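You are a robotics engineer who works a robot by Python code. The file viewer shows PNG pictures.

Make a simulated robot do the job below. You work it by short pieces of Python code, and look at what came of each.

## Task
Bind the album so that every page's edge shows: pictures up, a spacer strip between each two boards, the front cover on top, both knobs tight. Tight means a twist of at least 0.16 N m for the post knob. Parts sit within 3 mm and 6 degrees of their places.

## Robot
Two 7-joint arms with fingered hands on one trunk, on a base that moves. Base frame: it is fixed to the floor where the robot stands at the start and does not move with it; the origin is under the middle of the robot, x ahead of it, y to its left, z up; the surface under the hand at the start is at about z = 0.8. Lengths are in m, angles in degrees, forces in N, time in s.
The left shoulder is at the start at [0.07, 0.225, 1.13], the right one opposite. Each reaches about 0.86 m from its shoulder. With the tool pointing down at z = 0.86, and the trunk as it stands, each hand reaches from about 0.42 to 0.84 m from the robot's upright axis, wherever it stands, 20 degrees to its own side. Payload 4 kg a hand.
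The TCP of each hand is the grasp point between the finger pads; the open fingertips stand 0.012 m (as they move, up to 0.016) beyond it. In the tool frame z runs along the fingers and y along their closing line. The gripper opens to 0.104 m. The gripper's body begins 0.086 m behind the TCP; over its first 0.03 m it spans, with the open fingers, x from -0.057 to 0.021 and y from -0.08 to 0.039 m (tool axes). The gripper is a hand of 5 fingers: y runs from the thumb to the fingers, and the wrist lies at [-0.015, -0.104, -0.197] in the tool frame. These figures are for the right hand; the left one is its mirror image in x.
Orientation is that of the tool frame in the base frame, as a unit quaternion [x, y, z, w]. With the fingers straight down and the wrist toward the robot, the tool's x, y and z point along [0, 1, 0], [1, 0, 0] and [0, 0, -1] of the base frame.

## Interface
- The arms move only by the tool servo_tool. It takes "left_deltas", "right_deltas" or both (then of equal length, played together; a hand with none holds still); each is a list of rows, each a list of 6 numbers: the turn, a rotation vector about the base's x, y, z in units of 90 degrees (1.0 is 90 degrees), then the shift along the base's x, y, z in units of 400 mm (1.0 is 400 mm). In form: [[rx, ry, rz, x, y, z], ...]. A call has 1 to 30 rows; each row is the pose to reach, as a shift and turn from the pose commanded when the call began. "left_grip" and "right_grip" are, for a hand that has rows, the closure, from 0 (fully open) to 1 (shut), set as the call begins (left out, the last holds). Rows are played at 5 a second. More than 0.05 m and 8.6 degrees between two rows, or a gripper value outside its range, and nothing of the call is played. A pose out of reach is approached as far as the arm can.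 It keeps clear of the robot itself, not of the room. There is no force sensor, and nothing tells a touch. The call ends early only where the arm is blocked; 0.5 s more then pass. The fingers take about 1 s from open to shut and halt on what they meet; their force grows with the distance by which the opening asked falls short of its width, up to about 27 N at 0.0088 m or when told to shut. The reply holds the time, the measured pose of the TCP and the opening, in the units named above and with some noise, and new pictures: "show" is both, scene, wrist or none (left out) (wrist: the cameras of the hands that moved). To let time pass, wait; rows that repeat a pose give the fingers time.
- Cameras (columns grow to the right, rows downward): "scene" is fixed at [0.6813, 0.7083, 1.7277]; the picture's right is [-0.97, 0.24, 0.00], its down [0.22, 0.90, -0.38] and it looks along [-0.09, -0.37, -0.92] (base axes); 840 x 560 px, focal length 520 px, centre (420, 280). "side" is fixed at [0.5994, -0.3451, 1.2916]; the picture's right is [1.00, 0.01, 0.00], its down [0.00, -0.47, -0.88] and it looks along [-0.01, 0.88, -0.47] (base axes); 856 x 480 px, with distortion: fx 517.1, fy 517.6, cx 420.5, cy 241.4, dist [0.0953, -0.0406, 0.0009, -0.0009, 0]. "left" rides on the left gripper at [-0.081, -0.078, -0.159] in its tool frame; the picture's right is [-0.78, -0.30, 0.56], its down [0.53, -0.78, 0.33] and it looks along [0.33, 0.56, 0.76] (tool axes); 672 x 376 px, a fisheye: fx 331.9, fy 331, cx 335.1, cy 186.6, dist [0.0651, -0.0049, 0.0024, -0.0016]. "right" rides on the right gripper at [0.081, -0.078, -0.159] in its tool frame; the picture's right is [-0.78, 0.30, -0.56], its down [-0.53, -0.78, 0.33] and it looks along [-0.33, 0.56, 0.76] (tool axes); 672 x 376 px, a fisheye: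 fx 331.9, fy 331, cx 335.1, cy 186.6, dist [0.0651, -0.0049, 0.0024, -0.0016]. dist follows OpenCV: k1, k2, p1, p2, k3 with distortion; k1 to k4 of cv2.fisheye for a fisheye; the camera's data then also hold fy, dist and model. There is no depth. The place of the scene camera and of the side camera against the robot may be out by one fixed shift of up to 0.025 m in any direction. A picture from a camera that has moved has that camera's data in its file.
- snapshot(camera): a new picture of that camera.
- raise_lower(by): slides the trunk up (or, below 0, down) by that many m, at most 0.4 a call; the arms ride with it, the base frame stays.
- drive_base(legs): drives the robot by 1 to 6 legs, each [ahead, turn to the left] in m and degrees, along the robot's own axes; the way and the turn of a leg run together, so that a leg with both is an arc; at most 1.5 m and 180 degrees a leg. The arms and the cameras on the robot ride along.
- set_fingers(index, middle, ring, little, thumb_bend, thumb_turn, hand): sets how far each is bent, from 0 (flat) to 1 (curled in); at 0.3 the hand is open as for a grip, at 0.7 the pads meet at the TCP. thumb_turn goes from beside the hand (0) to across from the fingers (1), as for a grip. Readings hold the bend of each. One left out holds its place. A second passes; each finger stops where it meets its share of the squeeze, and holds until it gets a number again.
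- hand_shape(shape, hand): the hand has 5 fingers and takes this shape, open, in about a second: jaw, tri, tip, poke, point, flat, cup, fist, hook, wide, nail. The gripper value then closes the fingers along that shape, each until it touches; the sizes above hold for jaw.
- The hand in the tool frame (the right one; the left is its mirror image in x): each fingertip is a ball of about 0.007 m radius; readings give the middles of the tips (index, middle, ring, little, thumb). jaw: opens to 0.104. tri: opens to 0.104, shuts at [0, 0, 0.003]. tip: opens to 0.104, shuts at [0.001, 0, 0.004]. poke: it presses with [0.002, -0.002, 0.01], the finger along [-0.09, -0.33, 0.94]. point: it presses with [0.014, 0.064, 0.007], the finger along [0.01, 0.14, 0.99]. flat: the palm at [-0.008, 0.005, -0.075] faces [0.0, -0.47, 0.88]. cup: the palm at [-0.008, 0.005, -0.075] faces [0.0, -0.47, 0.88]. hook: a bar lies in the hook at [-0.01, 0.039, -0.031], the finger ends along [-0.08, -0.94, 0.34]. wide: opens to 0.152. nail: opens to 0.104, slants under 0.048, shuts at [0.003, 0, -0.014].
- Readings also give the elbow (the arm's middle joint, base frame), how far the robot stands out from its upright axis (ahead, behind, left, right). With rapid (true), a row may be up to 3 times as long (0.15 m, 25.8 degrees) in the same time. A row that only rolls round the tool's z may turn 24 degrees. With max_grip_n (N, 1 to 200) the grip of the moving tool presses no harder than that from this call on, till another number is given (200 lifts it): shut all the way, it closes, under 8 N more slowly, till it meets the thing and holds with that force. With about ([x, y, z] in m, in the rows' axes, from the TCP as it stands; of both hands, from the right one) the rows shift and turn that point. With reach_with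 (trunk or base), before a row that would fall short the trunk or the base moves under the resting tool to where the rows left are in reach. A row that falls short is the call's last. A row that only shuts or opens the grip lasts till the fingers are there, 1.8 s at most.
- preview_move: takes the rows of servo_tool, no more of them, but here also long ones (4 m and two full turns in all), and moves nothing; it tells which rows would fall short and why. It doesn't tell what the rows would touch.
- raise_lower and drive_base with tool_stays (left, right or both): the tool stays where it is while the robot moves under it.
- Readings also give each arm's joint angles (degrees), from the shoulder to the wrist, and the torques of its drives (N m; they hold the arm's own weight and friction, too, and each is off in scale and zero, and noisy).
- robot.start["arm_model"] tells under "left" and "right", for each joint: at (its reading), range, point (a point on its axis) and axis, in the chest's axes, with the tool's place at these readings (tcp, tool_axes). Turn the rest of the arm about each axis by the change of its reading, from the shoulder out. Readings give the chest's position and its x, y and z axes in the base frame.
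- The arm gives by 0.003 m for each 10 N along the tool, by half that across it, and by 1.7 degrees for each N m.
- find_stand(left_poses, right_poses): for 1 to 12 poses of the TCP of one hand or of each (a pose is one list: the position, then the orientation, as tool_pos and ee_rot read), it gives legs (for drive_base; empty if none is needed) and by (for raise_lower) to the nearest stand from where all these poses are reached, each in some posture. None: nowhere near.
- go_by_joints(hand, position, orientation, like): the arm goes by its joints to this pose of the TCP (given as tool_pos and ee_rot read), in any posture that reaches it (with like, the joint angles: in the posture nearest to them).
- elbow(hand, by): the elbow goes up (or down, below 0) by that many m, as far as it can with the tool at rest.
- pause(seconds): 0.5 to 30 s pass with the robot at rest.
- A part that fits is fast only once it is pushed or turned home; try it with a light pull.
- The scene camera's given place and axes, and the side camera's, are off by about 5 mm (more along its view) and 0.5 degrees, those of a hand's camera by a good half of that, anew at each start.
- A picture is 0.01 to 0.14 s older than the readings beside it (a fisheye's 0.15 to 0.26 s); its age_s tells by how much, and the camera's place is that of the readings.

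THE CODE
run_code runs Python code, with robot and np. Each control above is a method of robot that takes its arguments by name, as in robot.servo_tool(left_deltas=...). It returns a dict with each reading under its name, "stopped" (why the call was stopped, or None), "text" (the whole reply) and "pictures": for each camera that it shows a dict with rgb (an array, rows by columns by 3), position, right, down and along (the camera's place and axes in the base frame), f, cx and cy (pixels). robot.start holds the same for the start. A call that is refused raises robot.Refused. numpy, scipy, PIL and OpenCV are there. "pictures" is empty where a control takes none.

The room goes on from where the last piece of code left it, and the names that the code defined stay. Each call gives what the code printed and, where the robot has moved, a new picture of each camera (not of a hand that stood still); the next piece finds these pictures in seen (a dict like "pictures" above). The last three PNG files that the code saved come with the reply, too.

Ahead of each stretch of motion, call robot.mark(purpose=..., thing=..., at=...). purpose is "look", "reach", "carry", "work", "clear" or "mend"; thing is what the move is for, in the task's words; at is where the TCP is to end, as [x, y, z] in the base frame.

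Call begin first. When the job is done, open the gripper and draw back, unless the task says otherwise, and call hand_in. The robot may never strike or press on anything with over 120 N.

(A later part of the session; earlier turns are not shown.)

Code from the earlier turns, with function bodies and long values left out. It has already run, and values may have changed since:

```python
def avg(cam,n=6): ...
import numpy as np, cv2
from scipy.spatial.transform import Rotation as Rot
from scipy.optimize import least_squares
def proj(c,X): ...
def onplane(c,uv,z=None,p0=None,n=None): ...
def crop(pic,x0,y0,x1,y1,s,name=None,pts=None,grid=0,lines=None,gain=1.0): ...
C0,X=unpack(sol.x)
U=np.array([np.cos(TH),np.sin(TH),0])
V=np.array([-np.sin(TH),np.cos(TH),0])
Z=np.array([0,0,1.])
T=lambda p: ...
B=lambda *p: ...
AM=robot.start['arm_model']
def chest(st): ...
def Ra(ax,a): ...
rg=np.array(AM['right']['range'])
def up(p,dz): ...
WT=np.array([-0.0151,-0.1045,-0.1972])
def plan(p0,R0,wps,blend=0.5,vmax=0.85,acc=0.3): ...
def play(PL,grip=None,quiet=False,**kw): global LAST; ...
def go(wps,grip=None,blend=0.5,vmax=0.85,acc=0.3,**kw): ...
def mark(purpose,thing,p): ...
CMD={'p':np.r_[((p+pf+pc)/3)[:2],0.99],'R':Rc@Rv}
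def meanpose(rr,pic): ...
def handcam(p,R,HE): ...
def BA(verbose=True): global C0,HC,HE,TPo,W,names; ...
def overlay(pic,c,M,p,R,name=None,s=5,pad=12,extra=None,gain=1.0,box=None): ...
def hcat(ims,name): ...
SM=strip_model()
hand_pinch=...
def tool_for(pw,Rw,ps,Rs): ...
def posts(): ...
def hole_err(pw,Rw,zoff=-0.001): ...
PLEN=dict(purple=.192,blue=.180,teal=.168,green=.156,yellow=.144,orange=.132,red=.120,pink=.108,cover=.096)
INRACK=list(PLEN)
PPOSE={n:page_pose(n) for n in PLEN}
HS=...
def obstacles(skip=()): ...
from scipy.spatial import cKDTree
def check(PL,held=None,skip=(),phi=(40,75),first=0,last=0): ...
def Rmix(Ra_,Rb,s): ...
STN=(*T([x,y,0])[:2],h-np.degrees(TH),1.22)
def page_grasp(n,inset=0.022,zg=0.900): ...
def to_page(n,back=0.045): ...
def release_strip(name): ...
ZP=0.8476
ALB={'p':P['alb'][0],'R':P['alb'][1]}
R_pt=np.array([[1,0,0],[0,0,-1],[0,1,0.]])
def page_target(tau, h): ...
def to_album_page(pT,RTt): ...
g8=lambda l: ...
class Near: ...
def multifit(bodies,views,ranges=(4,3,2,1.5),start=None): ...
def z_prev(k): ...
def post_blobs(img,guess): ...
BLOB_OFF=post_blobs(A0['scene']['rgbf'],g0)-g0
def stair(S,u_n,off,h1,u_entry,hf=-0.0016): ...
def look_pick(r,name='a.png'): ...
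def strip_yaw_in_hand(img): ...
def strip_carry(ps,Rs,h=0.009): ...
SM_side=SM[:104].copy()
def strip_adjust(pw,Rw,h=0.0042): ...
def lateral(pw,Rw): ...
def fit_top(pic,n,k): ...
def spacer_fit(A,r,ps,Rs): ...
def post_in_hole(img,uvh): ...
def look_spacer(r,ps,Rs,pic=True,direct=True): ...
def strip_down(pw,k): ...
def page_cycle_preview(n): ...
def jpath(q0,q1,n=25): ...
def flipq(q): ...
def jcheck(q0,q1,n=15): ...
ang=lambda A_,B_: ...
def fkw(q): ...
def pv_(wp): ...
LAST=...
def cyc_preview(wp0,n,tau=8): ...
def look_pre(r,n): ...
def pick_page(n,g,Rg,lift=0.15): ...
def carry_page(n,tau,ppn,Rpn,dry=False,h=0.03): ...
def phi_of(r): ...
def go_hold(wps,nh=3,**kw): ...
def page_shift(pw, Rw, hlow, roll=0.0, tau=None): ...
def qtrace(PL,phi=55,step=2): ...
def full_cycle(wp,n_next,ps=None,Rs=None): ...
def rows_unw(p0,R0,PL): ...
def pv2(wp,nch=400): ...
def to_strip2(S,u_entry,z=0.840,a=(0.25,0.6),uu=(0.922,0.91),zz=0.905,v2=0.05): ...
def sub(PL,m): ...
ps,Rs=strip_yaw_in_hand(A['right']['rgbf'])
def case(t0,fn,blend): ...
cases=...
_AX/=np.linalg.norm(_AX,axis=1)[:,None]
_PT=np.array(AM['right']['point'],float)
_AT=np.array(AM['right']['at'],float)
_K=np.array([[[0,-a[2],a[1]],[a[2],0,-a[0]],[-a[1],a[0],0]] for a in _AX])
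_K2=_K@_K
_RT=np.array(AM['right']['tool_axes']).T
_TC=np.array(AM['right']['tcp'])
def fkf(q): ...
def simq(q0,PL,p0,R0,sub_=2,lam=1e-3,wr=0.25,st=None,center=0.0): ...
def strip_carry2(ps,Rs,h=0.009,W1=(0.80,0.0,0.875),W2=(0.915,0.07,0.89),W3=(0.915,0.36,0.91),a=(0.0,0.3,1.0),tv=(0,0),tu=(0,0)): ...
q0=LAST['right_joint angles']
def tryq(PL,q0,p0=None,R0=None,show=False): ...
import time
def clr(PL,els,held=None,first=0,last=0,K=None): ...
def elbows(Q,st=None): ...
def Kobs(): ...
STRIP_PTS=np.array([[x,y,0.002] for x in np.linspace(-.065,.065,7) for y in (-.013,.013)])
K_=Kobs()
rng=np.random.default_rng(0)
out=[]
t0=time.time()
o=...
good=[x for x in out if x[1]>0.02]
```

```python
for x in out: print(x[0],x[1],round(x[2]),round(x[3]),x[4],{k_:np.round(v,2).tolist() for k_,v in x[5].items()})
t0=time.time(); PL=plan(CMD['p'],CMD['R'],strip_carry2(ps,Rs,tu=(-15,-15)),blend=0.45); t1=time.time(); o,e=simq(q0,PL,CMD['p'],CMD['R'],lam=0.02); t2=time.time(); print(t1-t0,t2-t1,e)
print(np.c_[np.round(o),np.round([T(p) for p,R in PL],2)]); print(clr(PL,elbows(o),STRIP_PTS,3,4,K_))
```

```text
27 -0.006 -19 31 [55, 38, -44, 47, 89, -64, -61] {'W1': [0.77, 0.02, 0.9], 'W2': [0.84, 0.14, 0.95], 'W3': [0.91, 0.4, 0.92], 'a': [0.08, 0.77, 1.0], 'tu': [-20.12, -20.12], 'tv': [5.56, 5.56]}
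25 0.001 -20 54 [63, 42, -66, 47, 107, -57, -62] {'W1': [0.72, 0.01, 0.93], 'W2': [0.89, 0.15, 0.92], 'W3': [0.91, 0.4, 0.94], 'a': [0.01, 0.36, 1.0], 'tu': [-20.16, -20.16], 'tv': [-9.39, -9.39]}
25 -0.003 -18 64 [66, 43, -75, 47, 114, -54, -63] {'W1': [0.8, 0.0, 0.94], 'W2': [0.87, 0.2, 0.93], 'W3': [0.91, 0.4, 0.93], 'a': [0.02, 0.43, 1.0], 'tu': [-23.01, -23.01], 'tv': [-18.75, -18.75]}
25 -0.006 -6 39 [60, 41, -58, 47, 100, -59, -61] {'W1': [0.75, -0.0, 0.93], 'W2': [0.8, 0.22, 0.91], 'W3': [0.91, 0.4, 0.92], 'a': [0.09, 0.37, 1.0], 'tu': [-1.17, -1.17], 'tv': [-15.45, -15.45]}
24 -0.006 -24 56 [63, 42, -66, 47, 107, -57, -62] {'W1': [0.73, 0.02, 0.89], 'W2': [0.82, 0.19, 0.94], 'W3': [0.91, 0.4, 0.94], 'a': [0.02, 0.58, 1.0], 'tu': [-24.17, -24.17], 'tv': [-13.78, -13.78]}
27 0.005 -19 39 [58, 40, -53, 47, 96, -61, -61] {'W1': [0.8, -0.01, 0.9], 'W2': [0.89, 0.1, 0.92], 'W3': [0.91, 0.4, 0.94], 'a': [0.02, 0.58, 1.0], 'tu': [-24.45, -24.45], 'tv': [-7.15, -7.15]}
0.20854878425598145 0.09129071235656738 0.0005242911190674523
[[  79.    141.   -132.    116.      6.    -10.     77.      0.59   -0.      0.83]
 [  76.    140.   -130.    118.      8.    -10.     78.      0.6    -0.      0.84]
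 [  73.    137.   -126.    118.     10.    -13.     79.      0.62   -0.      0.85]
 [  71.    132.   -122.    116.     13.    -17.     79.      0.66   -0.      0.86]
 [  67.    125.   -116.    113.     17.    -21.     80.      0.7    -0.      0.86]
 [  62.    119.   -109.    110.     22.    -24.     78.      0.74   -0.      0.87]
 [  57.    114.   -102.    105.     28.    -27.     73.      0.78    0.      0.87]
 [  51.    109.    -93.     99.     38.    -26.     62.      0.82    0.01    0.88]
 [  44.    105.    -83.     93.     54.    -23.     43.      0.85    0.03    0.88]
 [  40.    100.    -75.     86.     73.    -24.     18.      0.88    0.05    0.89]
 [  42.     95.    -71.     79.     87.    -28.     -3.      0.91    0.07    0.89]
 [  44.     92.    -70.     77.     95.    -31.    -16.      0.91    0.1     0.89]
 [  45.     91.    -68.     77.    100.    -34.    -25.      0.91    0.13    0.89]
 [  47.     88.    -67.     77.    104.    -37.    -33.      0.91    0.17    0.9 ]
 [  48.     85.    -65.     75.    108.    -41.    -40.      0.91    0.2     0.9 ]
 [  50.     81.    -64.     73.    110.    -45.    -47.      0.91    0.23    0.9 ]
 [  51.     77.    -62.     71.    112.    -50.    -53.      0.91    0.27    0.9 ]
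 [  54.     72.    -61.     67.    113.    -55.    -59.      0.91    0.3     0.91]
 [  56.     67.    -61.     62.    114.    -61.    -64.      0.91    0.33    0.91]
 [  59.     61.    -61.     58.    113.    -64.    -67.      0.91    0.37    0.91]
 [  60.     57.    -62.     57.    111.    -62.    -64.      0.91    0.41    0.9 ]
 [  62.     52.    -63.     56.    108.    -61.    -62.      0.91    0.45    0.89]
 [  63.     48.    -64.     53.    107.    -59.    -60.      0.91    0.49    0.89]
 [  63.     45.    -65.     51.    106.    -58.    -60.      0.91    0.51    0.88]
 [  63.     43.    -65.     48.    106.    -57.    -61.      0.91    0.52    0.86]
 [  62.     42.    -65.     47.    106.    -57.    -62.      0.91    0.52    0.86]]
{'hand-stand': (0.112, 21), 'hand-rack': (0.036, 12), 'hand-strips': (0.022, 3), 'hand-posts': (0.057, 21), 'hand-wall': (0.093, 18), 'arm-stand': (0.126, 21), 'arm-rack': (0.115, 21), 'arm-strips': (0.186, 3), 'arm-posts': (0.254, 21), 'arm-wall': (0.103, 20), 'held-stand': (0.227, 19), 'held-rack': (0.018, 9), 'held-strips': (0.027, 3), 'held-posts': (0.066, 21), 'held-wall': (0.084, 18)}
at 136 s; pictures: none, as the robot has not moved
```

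```python
def page_cycle_PL(p0,R0,n,tau=8):
    save=dict(CMD); segs=[]
    try:
        CMD['p'],CMD['R']=p0,R0; g,Rg=page_grasp(n); segs.append(plan(p0,R0,to_page(n)[1:]+[(g,Rg,0.3)],blend=0.7))
        upv=PPOSE[n][1][:,0]; w1=[(g+0.15*upv+0.008*U,Rg)]; segs.append(plan(g,Rg,w1))
        ppn=np.array([-0.027,-0.004,PLEN[n]-0.035]); Rpn=Rot.from_rotvec(np.radians([2,0,-3])).as_matrix()@R_pt
        pT,RTt=tool_for(*page_target(tau,0.03),ppn,Rpn); CMD['p'],CMD['R']=w1[-1]; segs.append(plan(*w1[-1],to_album_page(pT,RTt),blend=0.8))
    finally: CMD.update(save)
    return segs
base=dict(W1=(0.79,-0.005,0.885),W2=(0.925,0.05,0.90),W3=(0.915,0.36,0.92),a=(0.0,0.35,1.0),tu=(-18,-18),tv=(0,0))
for d in [{},dict(tu=(-13,-13)),dict(tu=(-24,-24)),dict(tv=(-6,-6)),dict(tv=(6,6)),dict(a=(0.05,0.5,1)),dict(a=(0,0.2,1)),dict(W2=(0.925,0.05,0.93))]:
    kw={**base,**d}; PL=plan(CMD['p'],CMD['R'],strip_carry2(ps,Rs,**kw),blend=0.45); rs_=tryq(PL,q0); o=rs_[1][0]; c=clr(PL,elbows(o),STRIP_PTS,3,4,K_)
    print(d,len(PL),[np.round(o_[-1]).astype(int).tolist() for o_,e in rs_],round(o[3:,5].max()),{k_:v for k_,v in c.items() if v[0]<0.03})
PL=plan(CMD['p'],CMD['R'],strip_carry2(ps,Rs,**base),blend=0.45); o,e=simq(q0,PL,CMD['p'],CMD['R'],lam=0.02); q=o[-1]; p0,R0=PL[-1]
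PLu=plan(p0,R0,[(np.r_[p0[:2],0.885],R0)]); q=simq(q,PLu,p0,R0,lam=0.02)[0][-1]; p0,R0=PLu[-1]
for sg in page_cycle_PL(p0,R0,'teal'):
    o,e=simq(q,sg,p0,R0,lam=0.02); q=o[-1]; p0,R0=sg[-1]; print(np.round(o[::4]),np.round(q),e)
print(pv2(sub(PL,26)))
```

```text
{} 26 [[61, 41, -62, 47, 103, -58, -62], [62, 41, -63, 47, 105, -57, -62], [58, 40, -54, 47, 97, -61, -61]] -18 {'hand-strips': (0.025, 3), 'held-rack': (0.023, 16), 'held-strips': (0.029, 3)}
{'tu': (-13, -13)} 25 [[57, 39, -51, 47, 95, -62, -61], [58, 40, -52, 47, 96, -61, -61], [56, 39, -48, 47, 92, -63, -61]] -13 {'hand-strips': (0.027, 3), 'held-rack': (0.023, 16)}
{'tu': (-24, -24)} 26 [[64, 42, -71, 47, 111, -55, -63], [65, 42, -71, 47, 111, -55, -63], [60, 41, -59, 47, 101, -59, -61]] -21 {'hand-strips': (0.026, 3), 'held-rack': (0.023, 16), 'held-strips': (0.027, 3)}
{'tv': (-6, -6)} 26 [[61, 41, -62, 47, 104, -58, -62], [62, 42, -64, 47, 106, -57, -62], [59, 40, -55, 47, 98, -60, -61]] -18 {'hand-strips': (0.025, 3), 'held-rack': (0.023, 16), 'held-strips': (0.028, 3)}
{'tv': (6, 6)} 26 [[59, 40, -56, 47, 99, -60, -61], [60, 41, -58, 47, 100, -59, -61], [57, 39, -50, 47, 94, -62, -61]] -18 {'hand-strips': (0.025, 3), 'held-rack': (0.023, 16)}
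{'a': (0.05, 0.5, 1)} 26 [[57, 39, -51, 47, 95, -62, -61], [58, 40, -52, 47, 96, -61, -61], [56, 38, -47, 47, 92, -63, -61]] -15 {'hand-strips': (0.026, 3), 'held-rack': (0.022, 17), 'held-strips': (0.029, 3)}
{'a': (0, 0.2, 1)} 26 [[63, 42, -66, 47, 107, -56, -62], [63, 42, -67, 47, 108, -56, -62], [59, 40, -56, 47, 99, -60, -61]] -19 {'hand-strips': (0.027, 3), 'held-rack': (0.024, 16)}
{'W2': (0.925, 0.05, 0.93)} 26 [[60, 41, -59, 47, 101, -59, -61], [61, 41, -61, 47, 103, -58, -61], [58, 40, -52, 47, 96, -61, -61]] -18 {'hand-strips': (0.025, 3), 'held-rack': (0.024, 16), 'held-strips': (0.029, 3)}
[[ 63.  45. -63.  52. 104. -59. -58.]
 [ 56.  65. -54.  63. 120. -65. -57.]
 [ 37.  80. -47.  54. 156. -73. -62.]
 [  2.  74.  -7.  35. 164. -89. -51.]
 [ -2.  64.   7.  19. 164. -95. -37.]
 [-17.  52.  21.  41. 164. -76. -31.]] [-18.  50.  21.  47. 164. -71. -31.] 0.000626717108876083
[[-20.  51.  22.  49. 164. -70. -30.]
 [-40.  54.  43.  72. 164. -59. -17.]] [-43.  54.  47.  76. 164. -57. -14.] 2.8626368914169236e-05
[[-44.  55.  47.  76. 164. -56. -13.]
 [-63.  64.  55.  81. 162. -46.  13.]
 [-66.  73.  61.  80. 139. -50.  58.]
 [-66.  95.  48.  74. 144. -52.  86.]
 [-66. 113.  28.  74. 162. -42.  92.]] [-66. 114.  26.  76. 162. -38.  94.] 0.055726155370914826
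every row is in reach
at 136 s; pictures: scene, side
```

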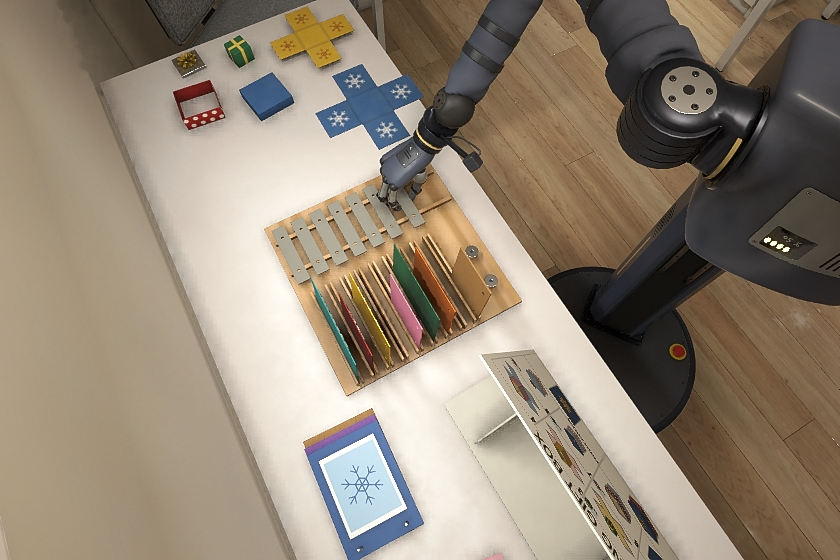

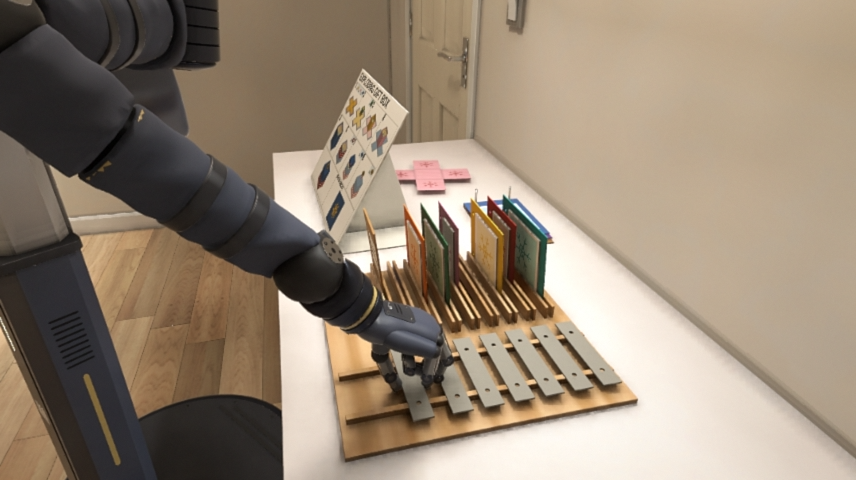

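```python
kw={**base,**dict(tu=(-15,-15),a=(0.03,0.45,1.0),W3=(0.922,0.36,0.925))}
wp=strip_carry2(ps,Rs,**kw); PL=plan(CMD['p'],CMD['R'],wp,blend=0.45); rs_=tryq(PL,q0); o=rs_[1][0]; c=clr(PL,elbows(o),STRIP_PTS,3,4,K_)
print(len(PL),[np.round(o_[-1]).astype(int).tolist() for o_,e in rs_],round(o[3:,5].max()),{k_:v for k_,v in c.items() if v[0]<0.04})
assert all(o_[-1,5]<0 and o_[-1,1]<60 for o_,e in rs_)
mark('carry','spacer strip',wp[-1][0])
r=play(PL+[PL[-1]]*2)
R_alb=ALB['R']@np.diag([-1.,-1,1])
pw,Rw,A=look_spacer(r,ps,Rs)
```

```text
26 [[57, 39, -51, 47, 95, -61, -61], [57, 39, -50, 47, 94, -62, -61], [56, 38, -46, 47, 91, -63, -61]] -10 {'hand-strips': (0.026, 3), 'held-rack': (0.028, 16), 'held-strips': (0.03, 3)}
t 142.1 stop None tcp [0.9097 0.5179 0.8591] err mm [ 0.6 -0.7  1.6] deg [ 0.  0. -0.] w 0.023 q [ 58.  40. -54.  47.  97. -61. -61.] elbow [0.657 0.233 1.092] chest z 1.218
[(49, 57, 0.14, 0.15), (29, 29, 0.05, 0.11), (69, 69, 0.13, 0.1), (68, 72, 0.14, 0.26), -0.0012] tool-cmd [-0.3  0.2 -0.6]
 strip [0.36 1.91 0.4 ] holes [[-0.27, -0.28, 9.63], [-0.32, 0.28, 6.94]] in hand [-0.0001 -0.0005  0.    ] [ 2.62  2.05 -1.42]
at 142 s; pictures: scene, right, side, a.png
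```

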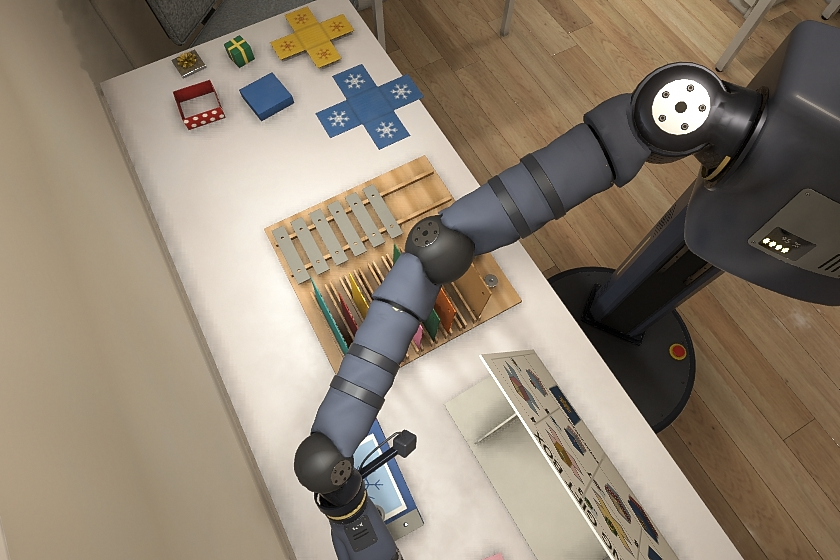

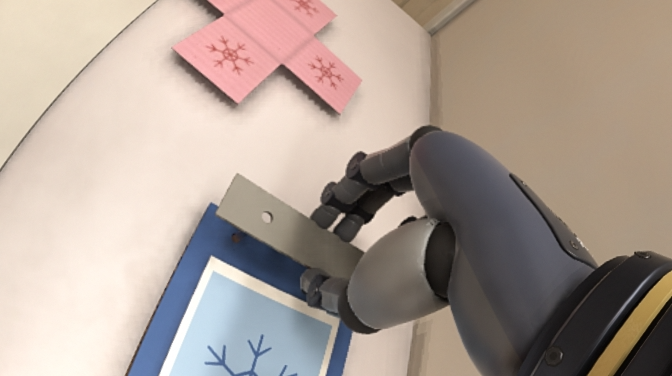

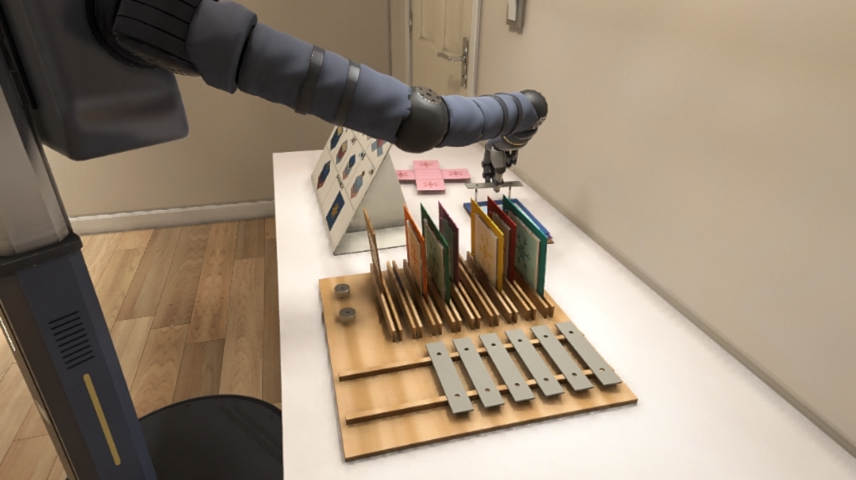

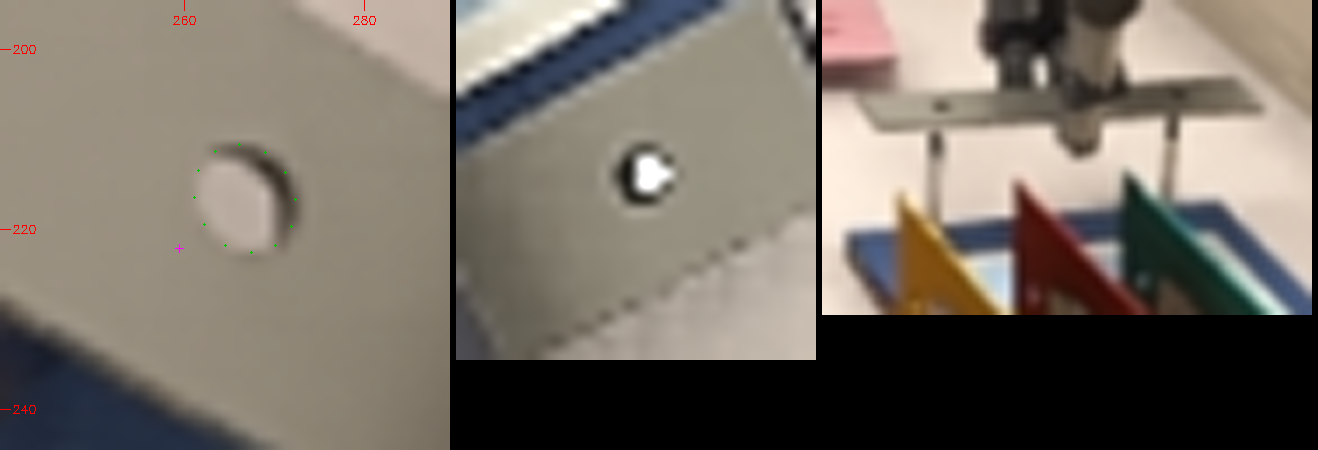

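```python
BIAS=np.array([0.0009,-0.0002,0])
p_,R_=strip_adjust(pw+ALB['R']@BIAS,Rw); print(np.round(T(p_-CMD['p'])*1000,2))
r=go_hold([(p_,R_,0.12)],3)
pw,Rw,A=look_spacer(r,ps,Rs)
```

```text
[-0.64  0.24 -5.1 ]
t 143.2 stop None tcp [0.9081 0.5186 0.8514] err mm [-0.3 -0.2 -1. ] deg [0.2 0.3 0.3] w 0.023 q [ 57.  40. -54.  48.  96. -59. -61.] elbow [0.654 0.232 1.089] chest z 1.218
[(48, 57, 0.18, 0.07), (29, 29, 0.06, 0.09), (70, 72, 0.09, 0.01), (67, 68, 0.1, 0.18), -0.0009] tool-cmd [-0.2  0.1 -1.1]
 strip [1.1  0.31 0.18] holes [[-0.83, 0.13, 2.6], [-0.83, 0.39, 2.09]] in hand [-0.0001 -0.0004  0.0004] [ 1.83  1.63 -1.24]
 direct: score 45 post seen off by [0.61 2.18] -> hole0 [-1.44 -2.05]
at 143 s; pictures: scene, right, side, a.png
```

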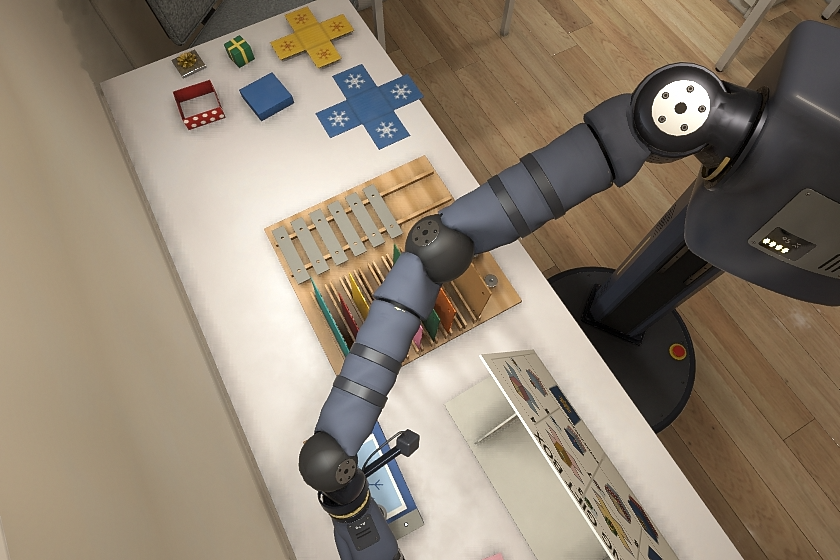

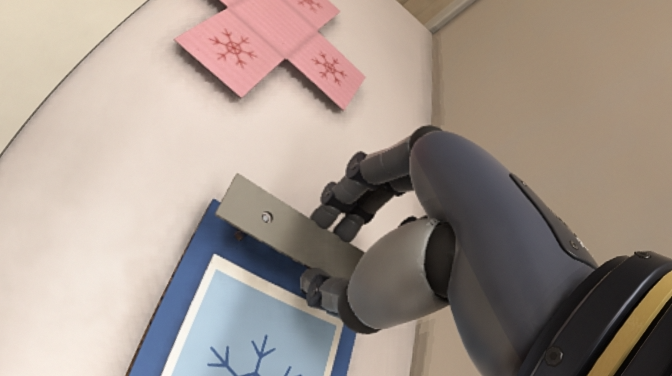

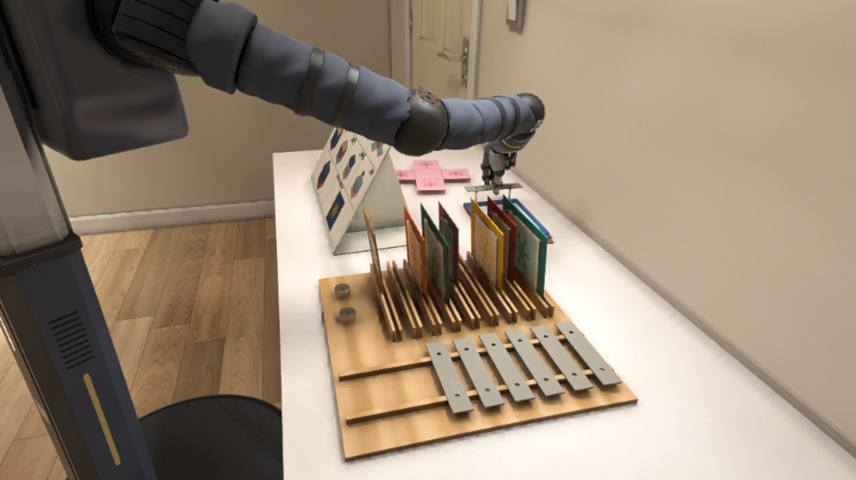

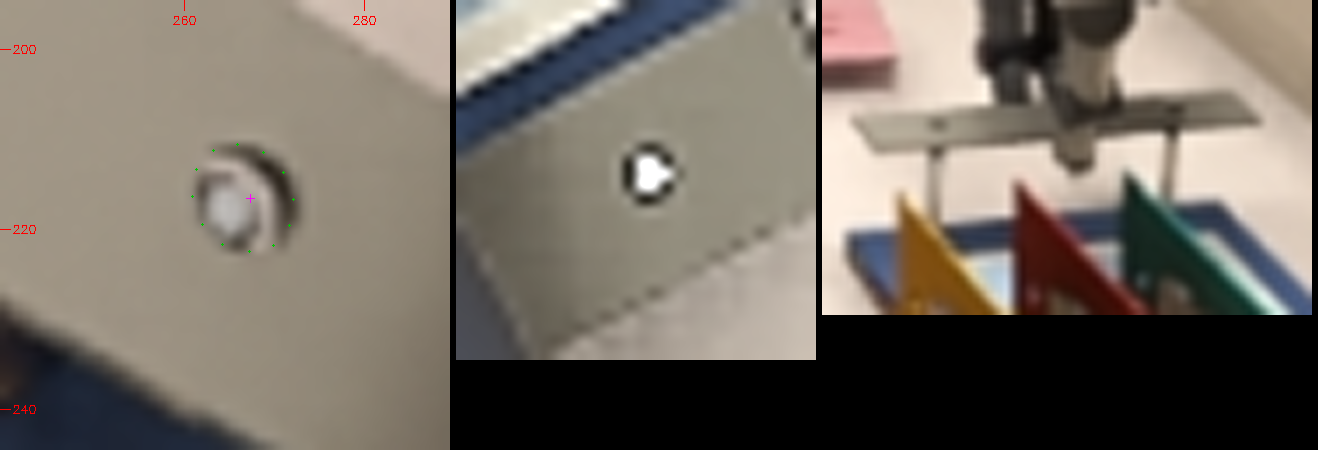

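```python
P,info,tp=spacer_fit(A,r,ps,Rs); hc=handcam(*P['tool'],HE)
d=ALB['R'].T@(onplane(hc,[(264.9,217.6)],z=ZP)[0]-posts()[0]); h0=hole_err(pw,Rw)[0,:2]-d[:2]*1000; print(d*1000,h0, proj(hc,posts()[0]))
if np.linalg.norm(h0)<0.8:
    r=go_hold([(CMD['p']-0.008*Z,CMD['R'],0.05)],1)
    pw,Rw,A=look_spacer(r,ps,Rs)
```

```text
[-0.3833  0.9106  0.    ] [-0.4467 -0.7806] [[264.8817 219.3575]]
at 143 s; pictures: none, as the robot has not moved
```

```python
r=go_hold([(CMD['p']-0.008*Z+0.0001*U+0.0002*V,CMD['R'],0.05)],1)
pw,Rw,A=look_spacer(r,ps,Rs)
```

```text
t 144.3 stop None tcp [0.909  0.5195 0.8438] err mm [ 0.5  0.5 -0.6] deg [0.2 0.3 0.3] w 0.0236 q [ 57.  40. -53.  47.  97. -59. -62.] elbow [0.654 0.237 1.085] chest z 1.218
[(47, 57, 0.14, 0.05), (28, 29, 0.06, 0.13), (71, 71, 0.22, 0.08), (67, 68, 0.1, 0.2), -0.0021] tool-cmd [ 0.4  1.2 -1.1]
 strip [ 1.65  0.52 -0.14] holes [[-0.49, 1.27, -5.15], [-0.49, 1.09, -5.99]] in hand [ 0.0002 -0.0009  0.0003] [ 1.34  1.84 -0.84]
at 144 s; pictures: scene, right, side, a.png
```

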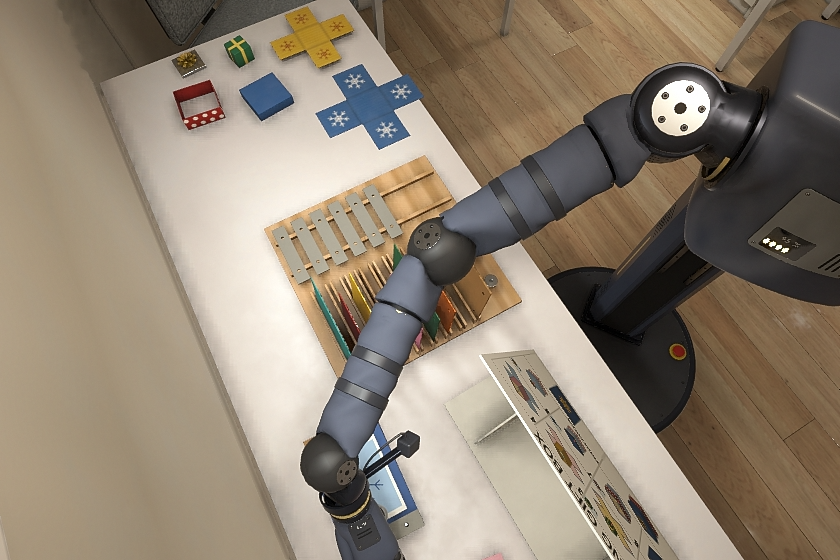

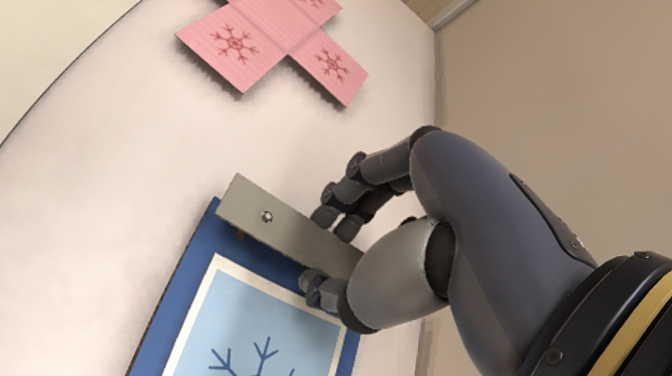

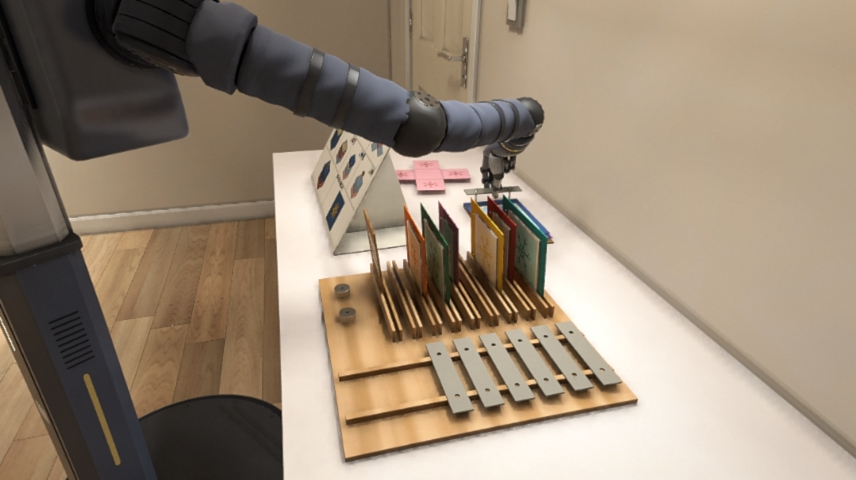

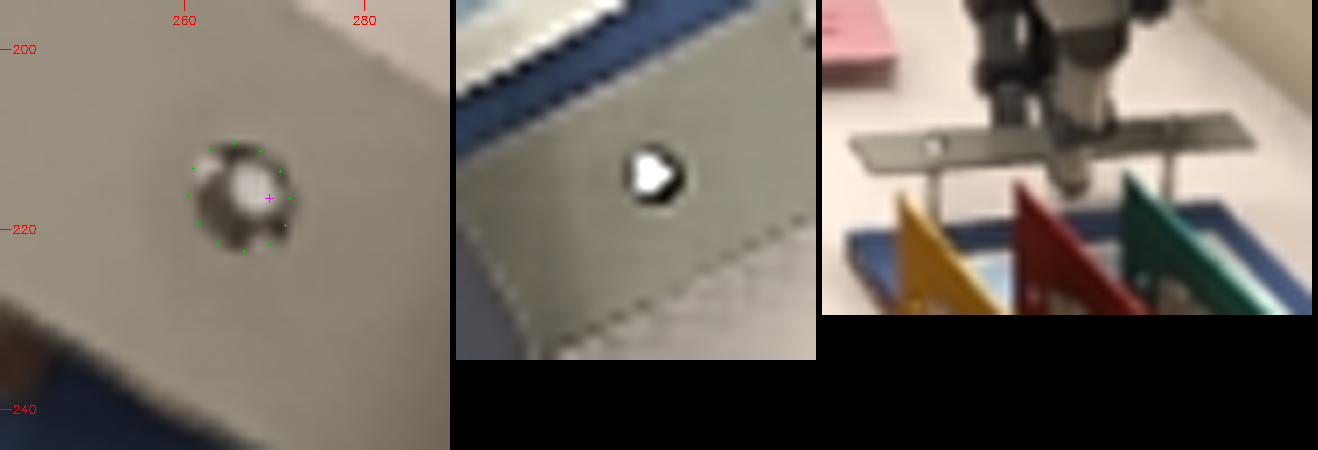

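```python
k=3
dz=(z_prev(k)+0.0155)-pw[2]
r=go([(CMD['p']+dz*Z-0.0006*V,CMD['R'],0.2)])
r=release_strip('spacer strip')
hcat([crop(avg('side',4),460,160,540,230,7),crop(avg('right',3),180,150,400,330,3),crop(avg('scene',4),330,480,440,560,6)],'a.png')
```

```text
t 145.4 stop None tcp [0.9094 0.5184 0.8279] err mm [0.9 0.  0.2] deg [ 0.1  0.2 -0.1] w 0.0196 q [ 56.  38. -53.  44.  97. -58. -64.] elbow [0.652 0.243 1.079] chest z 1.218
t 148.2 stop None tcp [0.9083 0.5194 0.8854] err mm [-0.2  0.9  0.4] deg [ 0.1  0.1 -0.2] w 0.0312 q [ 60.  43. -55.  53.  96. -60. -56.] elbow [0.658 0.223 1.105] chest z 1.219
at 148 s; pictures: scene, right, side, a.png
```

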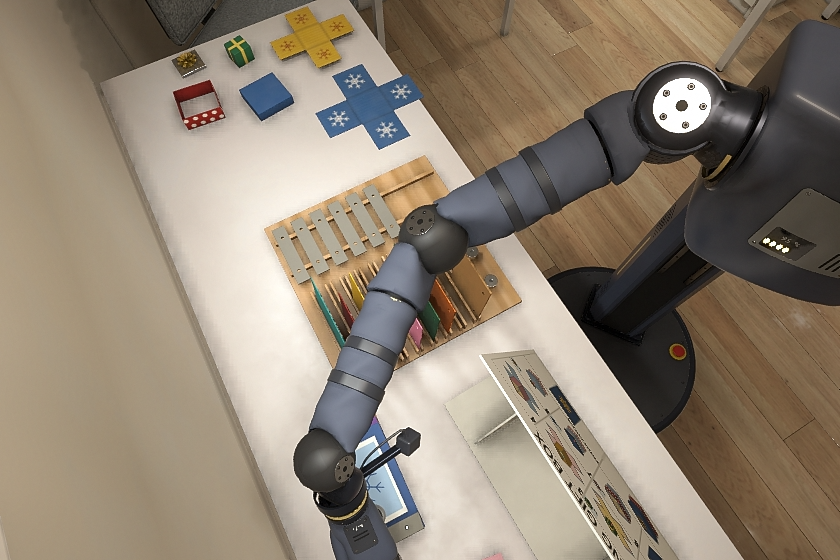

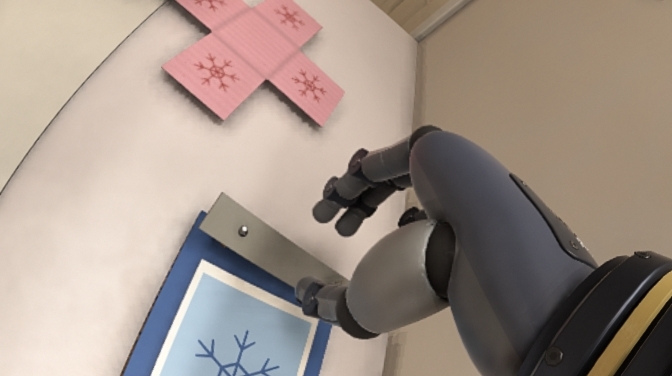

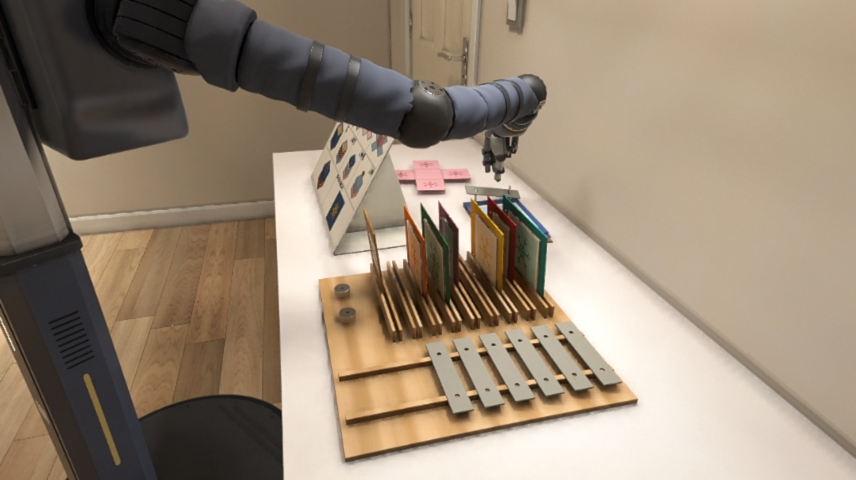

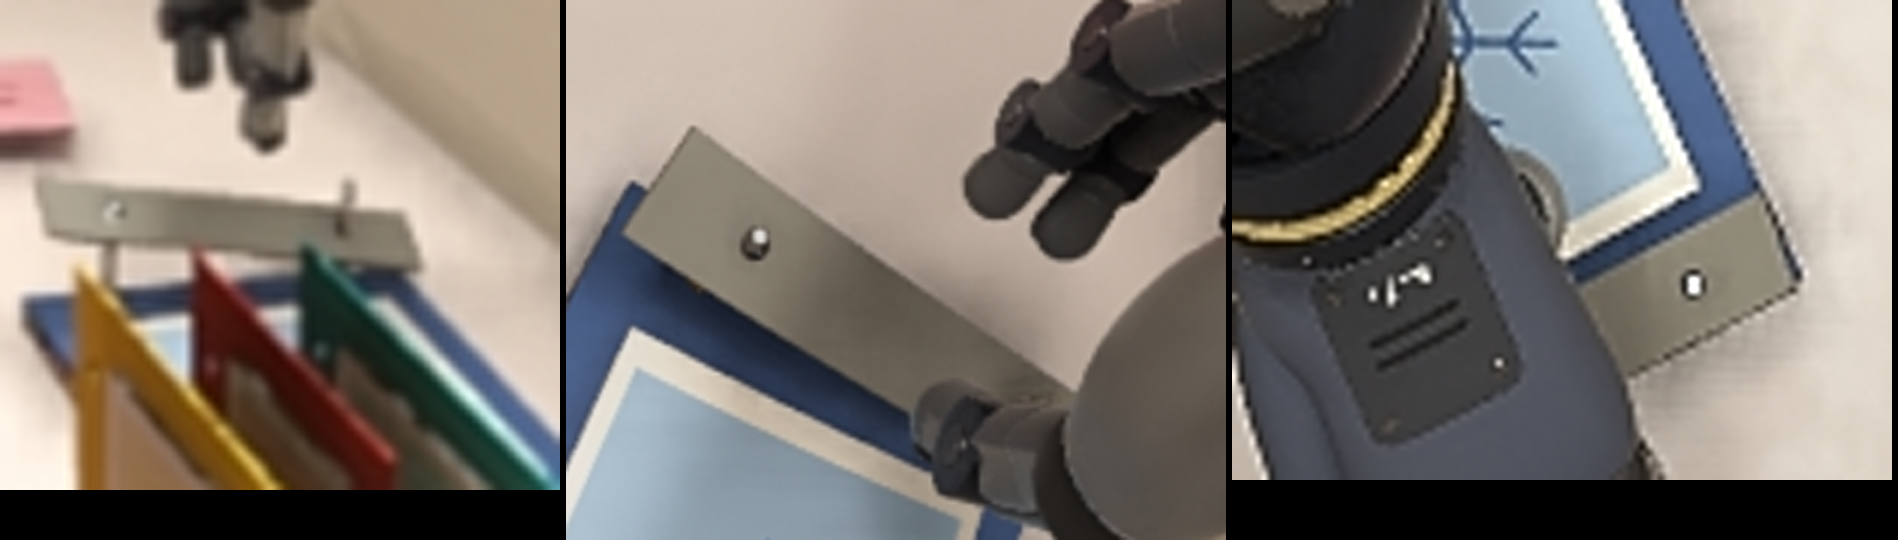

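```python
A={c:avg(c,8) for c in ['scene','side','right']}; tp=meanpose(r,A['right']); hc=handcam(*tp,HE)
hcat([crop(A['side'],455,175,535,225,12,grid=1),crop(A['right'],190,180,360,320,5,grid=1)],'a.png')
crop(A['scene'],380,495,435,550,12,'b.png',pts=proj(C0['scene'],np.array(posts())))
print(proj(C0['side'],np.array(posts())),proj(hc,np.array(posts())))
```

```text
[[476.3136 189.1638]
 [510.1555 186.5839]] [[240.1596 235.1963]
 [339.7982 288.2843]]
at 148 s; pictures: a.png, b.png
```

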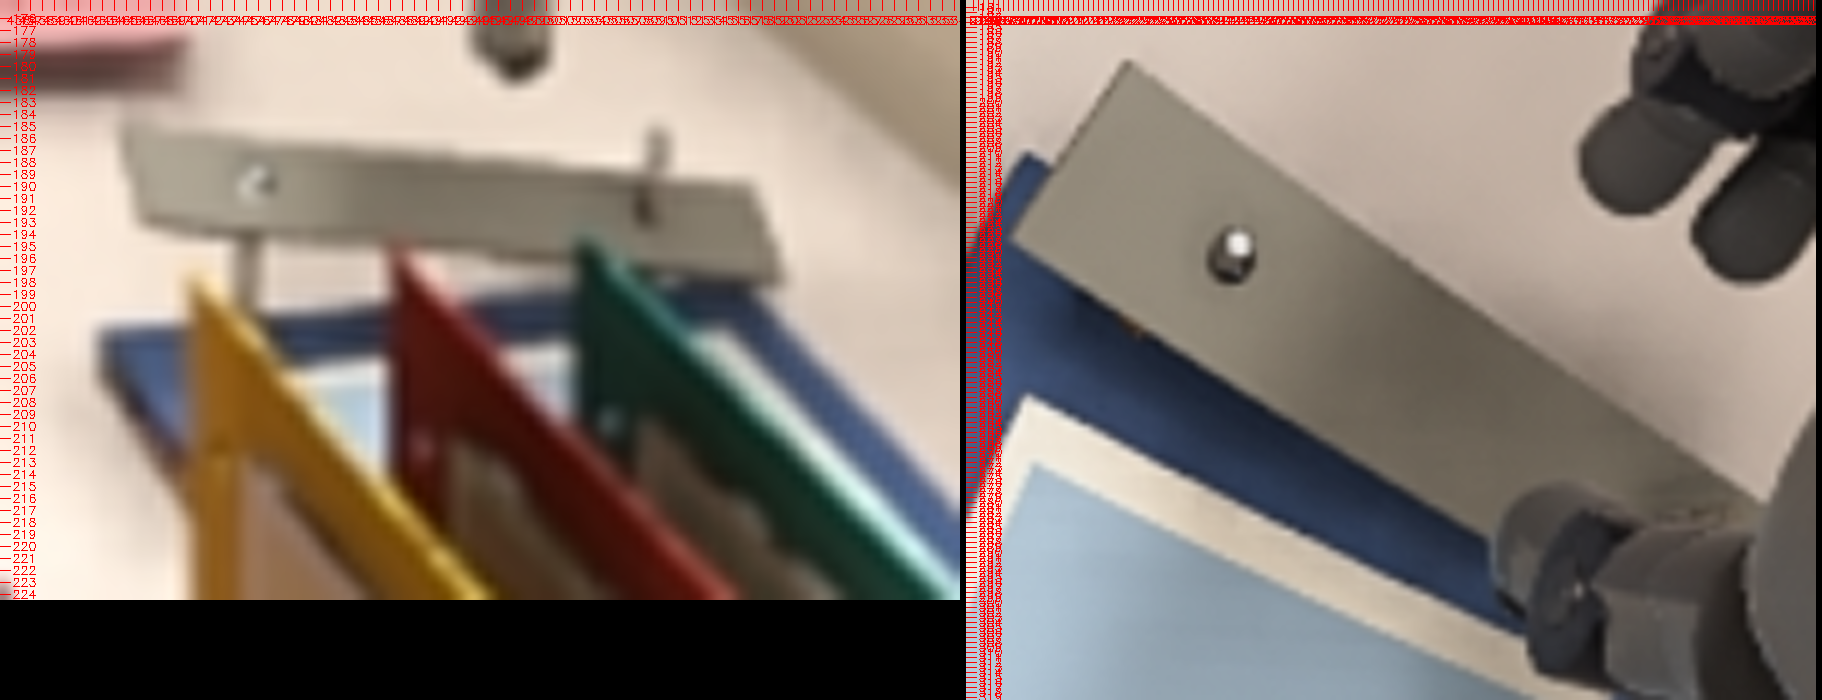

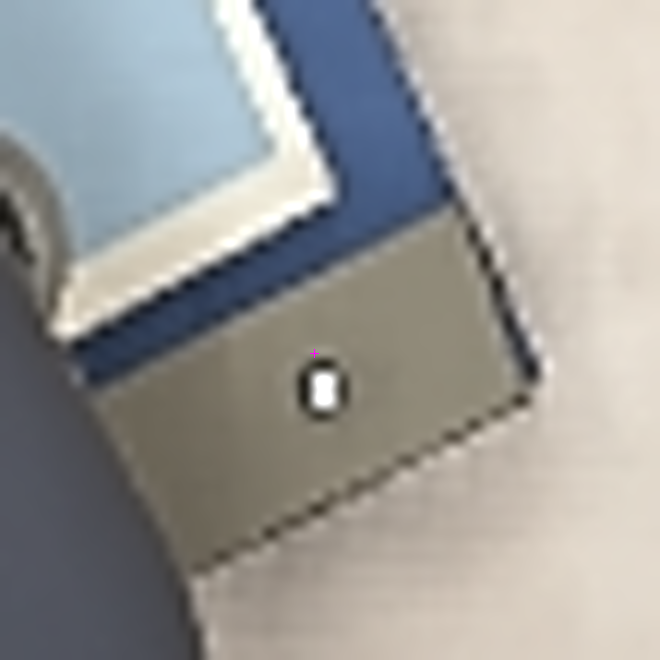

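```python
def unc2(x0,y0,s,pt,xo=0): return (x0+(pt[0]-xo)/s-0.5,y0+pt[1]/s-0.5)
cor=lambda sx,sy: np.array([sx*.065,sy*.013,0])
# strip frame here: x along +U, y along +V
obs=[(C0['side'],cor(-1,1),unc2(455,175,12,(120,122))),(C0['side'],cor(-1,-1),unc2(455,175,12,(140,218))),(C0['side'],cor(1,1),unc2(455,175,12,(755,180))),(C0['side'],cor(1,-1),unc2(455,175,12,(786,277))),
(hc,cor(-1,1),unc2(190,180,5,(1128,60),966)),(hc,cor(-1,-1),unc2(190,180,5,(1010,238),966)),
(C0['scene'],cor(-1,1),unc2(380,495,12,(530,392))),(C0['scene'],cor(-1,-1),unc2(380,495,12,(450,205)))]
def f_(x):
    R=Rot.from_rotvec(x[3:]).as_matrix()@ALB['R']; return np.concatenate([proj(c,[x[:3]+R@X])[0]-uv for c,X,uv in obs])
s=least_squares(f_,np.r_[ALB['p'][:2],0.84,0,0,0]); print(np.round(s.fun,1))
pS,RS=s.x[:3],Rot.from_rotvec(s.x[3:]).as_matrix()@ALB['R']
print(T(pS),np.degrees(Rot.from_matrix(ALB['R'].T@RS).as_rotvec()),hole_err(pS,RS))
SM2=SM.copy()
P,info=multifit({'tool':(*tp,[.002]*3+[.12]*3),'part':(pS,RS@np.diag([-1.,-1,1]),[.002]*3+[3,3,3])},[(A['right']['rgbf'],'tool',SM,'part',hand_pinch,0.5),(A['scene']['rgbf'],C0['scene'],SM,'part',[np.array([(300,470),(380,470),(400,560),(300,560)])],0.25),(Near(A['side']['rgbf']),C0['side'],SM_side,'part',[],0.4)],ranges=(3,2,1.5))
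pS,RS=P['part'][0],P['part'][1]@np.diag([-1.,-1,1]); print(info,T(pS),np.degrees(Rot.from_matrix(ALB['R'].T@RS).as_rotvec()),hole_err(pS,RS),T(P['tool'][0]-CMD['p']))
print('P0',T(onplane(C0['scene'],post_blobs(A['scene']['rgbf'],[(406.5,527)])-BLOB_OFF,z=ZP)), T(posts()[0]))
hcat([overlay(A['side'],C0['side'],SM,*P['part'],s=10,box=(455,175,535,225)),overlay(A['right'],handcam(*P['tool'],HE),SM,*P['part'],s=4,box=(190,180,360,320))],'a.png')
```

```text
[ 0.1  0.   0.5  0.1 -0.2  0.  -0.  -0.1  0.3 -0.  -0.1  0.3  0.3  0.3  0.9 -0.3]
[0.9095 0.5229 0.8377] [22.2035  9.7074 -1.6401] [[  0.67   4.88  -3.97]
 [ -0.49   5.24 -17.56]]
[(74, 80, 0.09, 0.05), (37, 52, 0.18, 0.41), (97, 103, 0.12, -0.03)] [0.9093 0.5226 0.8372] [22.787   9.1293 -2.3521] [[  0.45   5.05  -4.79]
 [ -0.62   4.36 -17.79]] [ 0.0002  0.0015 -0.0005]
P0 [[0.8699 0.5247 0.8476]
 [0.8702 0.5247 0.8476]] [0.8691 0.5203 0.8476]
at 148 s; pictures: a.png
```

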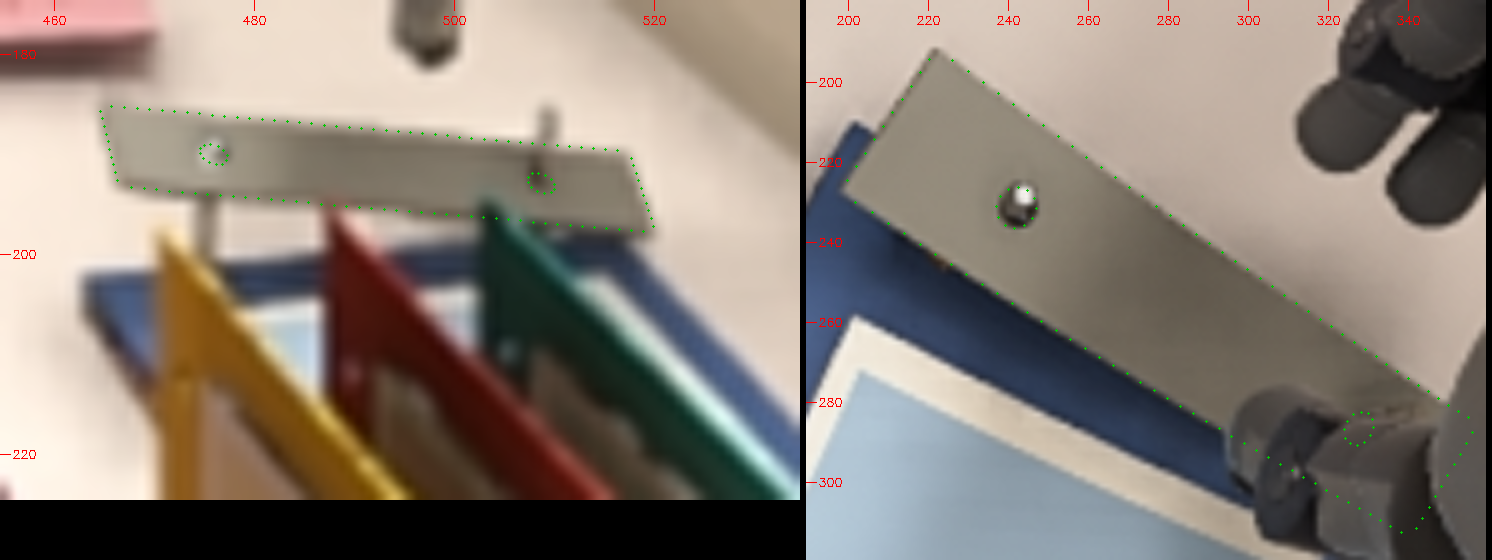

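```python
P0n=B(0.8700,0.5247,0); ax,ay=ALB['R'][:,0],ALB['R'][:,1]
tips=np.array(LAST['right_fingertips']); print(tips)
Rk=CMD['R']; mid=Rk@np.array([0,0.0235,0.004]); offm=B(0.0002,0.001,-0.0006)
def tcp_for(zc,du=0,dv=0.007): return P0n+ax*du+ay*dv+Z*zc-mid-offm
pA,pB=tcp_for(0.860),tcp_for(0.8495,du=-0.0006)
print(T(pA),T(pB))
PL=plan(CMD['p'],Rk,[(up(pA,0.008),Rk,0.5),(pA,Rk,0.25),(pB,Rk,0.05)],blend=0.08); print(len(PL)); check(PL[:4],phi=(60,70))
mark('mend','spacer strip',pB)
r=play(PL+[PL[-1]]*2)
hcat([crop(avg('side',4),460,160,540,230,7),crop(avg('right',3),180,150,400,330,3),crop(avg('scene',4),330,480,440,560,6)],'a.png')
```

```text
[[ 0.0088  0.023   0.0042]
 [-0.0085  0.0238  0.0028]
 [-0.0251 -0.0069 -0.0546]
 [-0.0362 -0.0081 -0.062 ]
 [ 0.0004 -0.0238  0.0035]]
[0.8683 0.5071 0.8635] [0.8677 0.5071 0.853 ]
8
4 rows, joint margin 54 {'hand-posts': (0.006, 3)}
t 150.3 stop None tcp [0.8677 0.5076 0.8526] err mm [ 0.   0.5 -0.4] deg [ 0.   0.2 -0.1] w 0.0311 q [ 52.  48. -55.  66.  95. -54. -51.] elbow [0.643 0.183 1.085] chest z 1.219
at 150 s; pictures: scene, right, side, a.png
```

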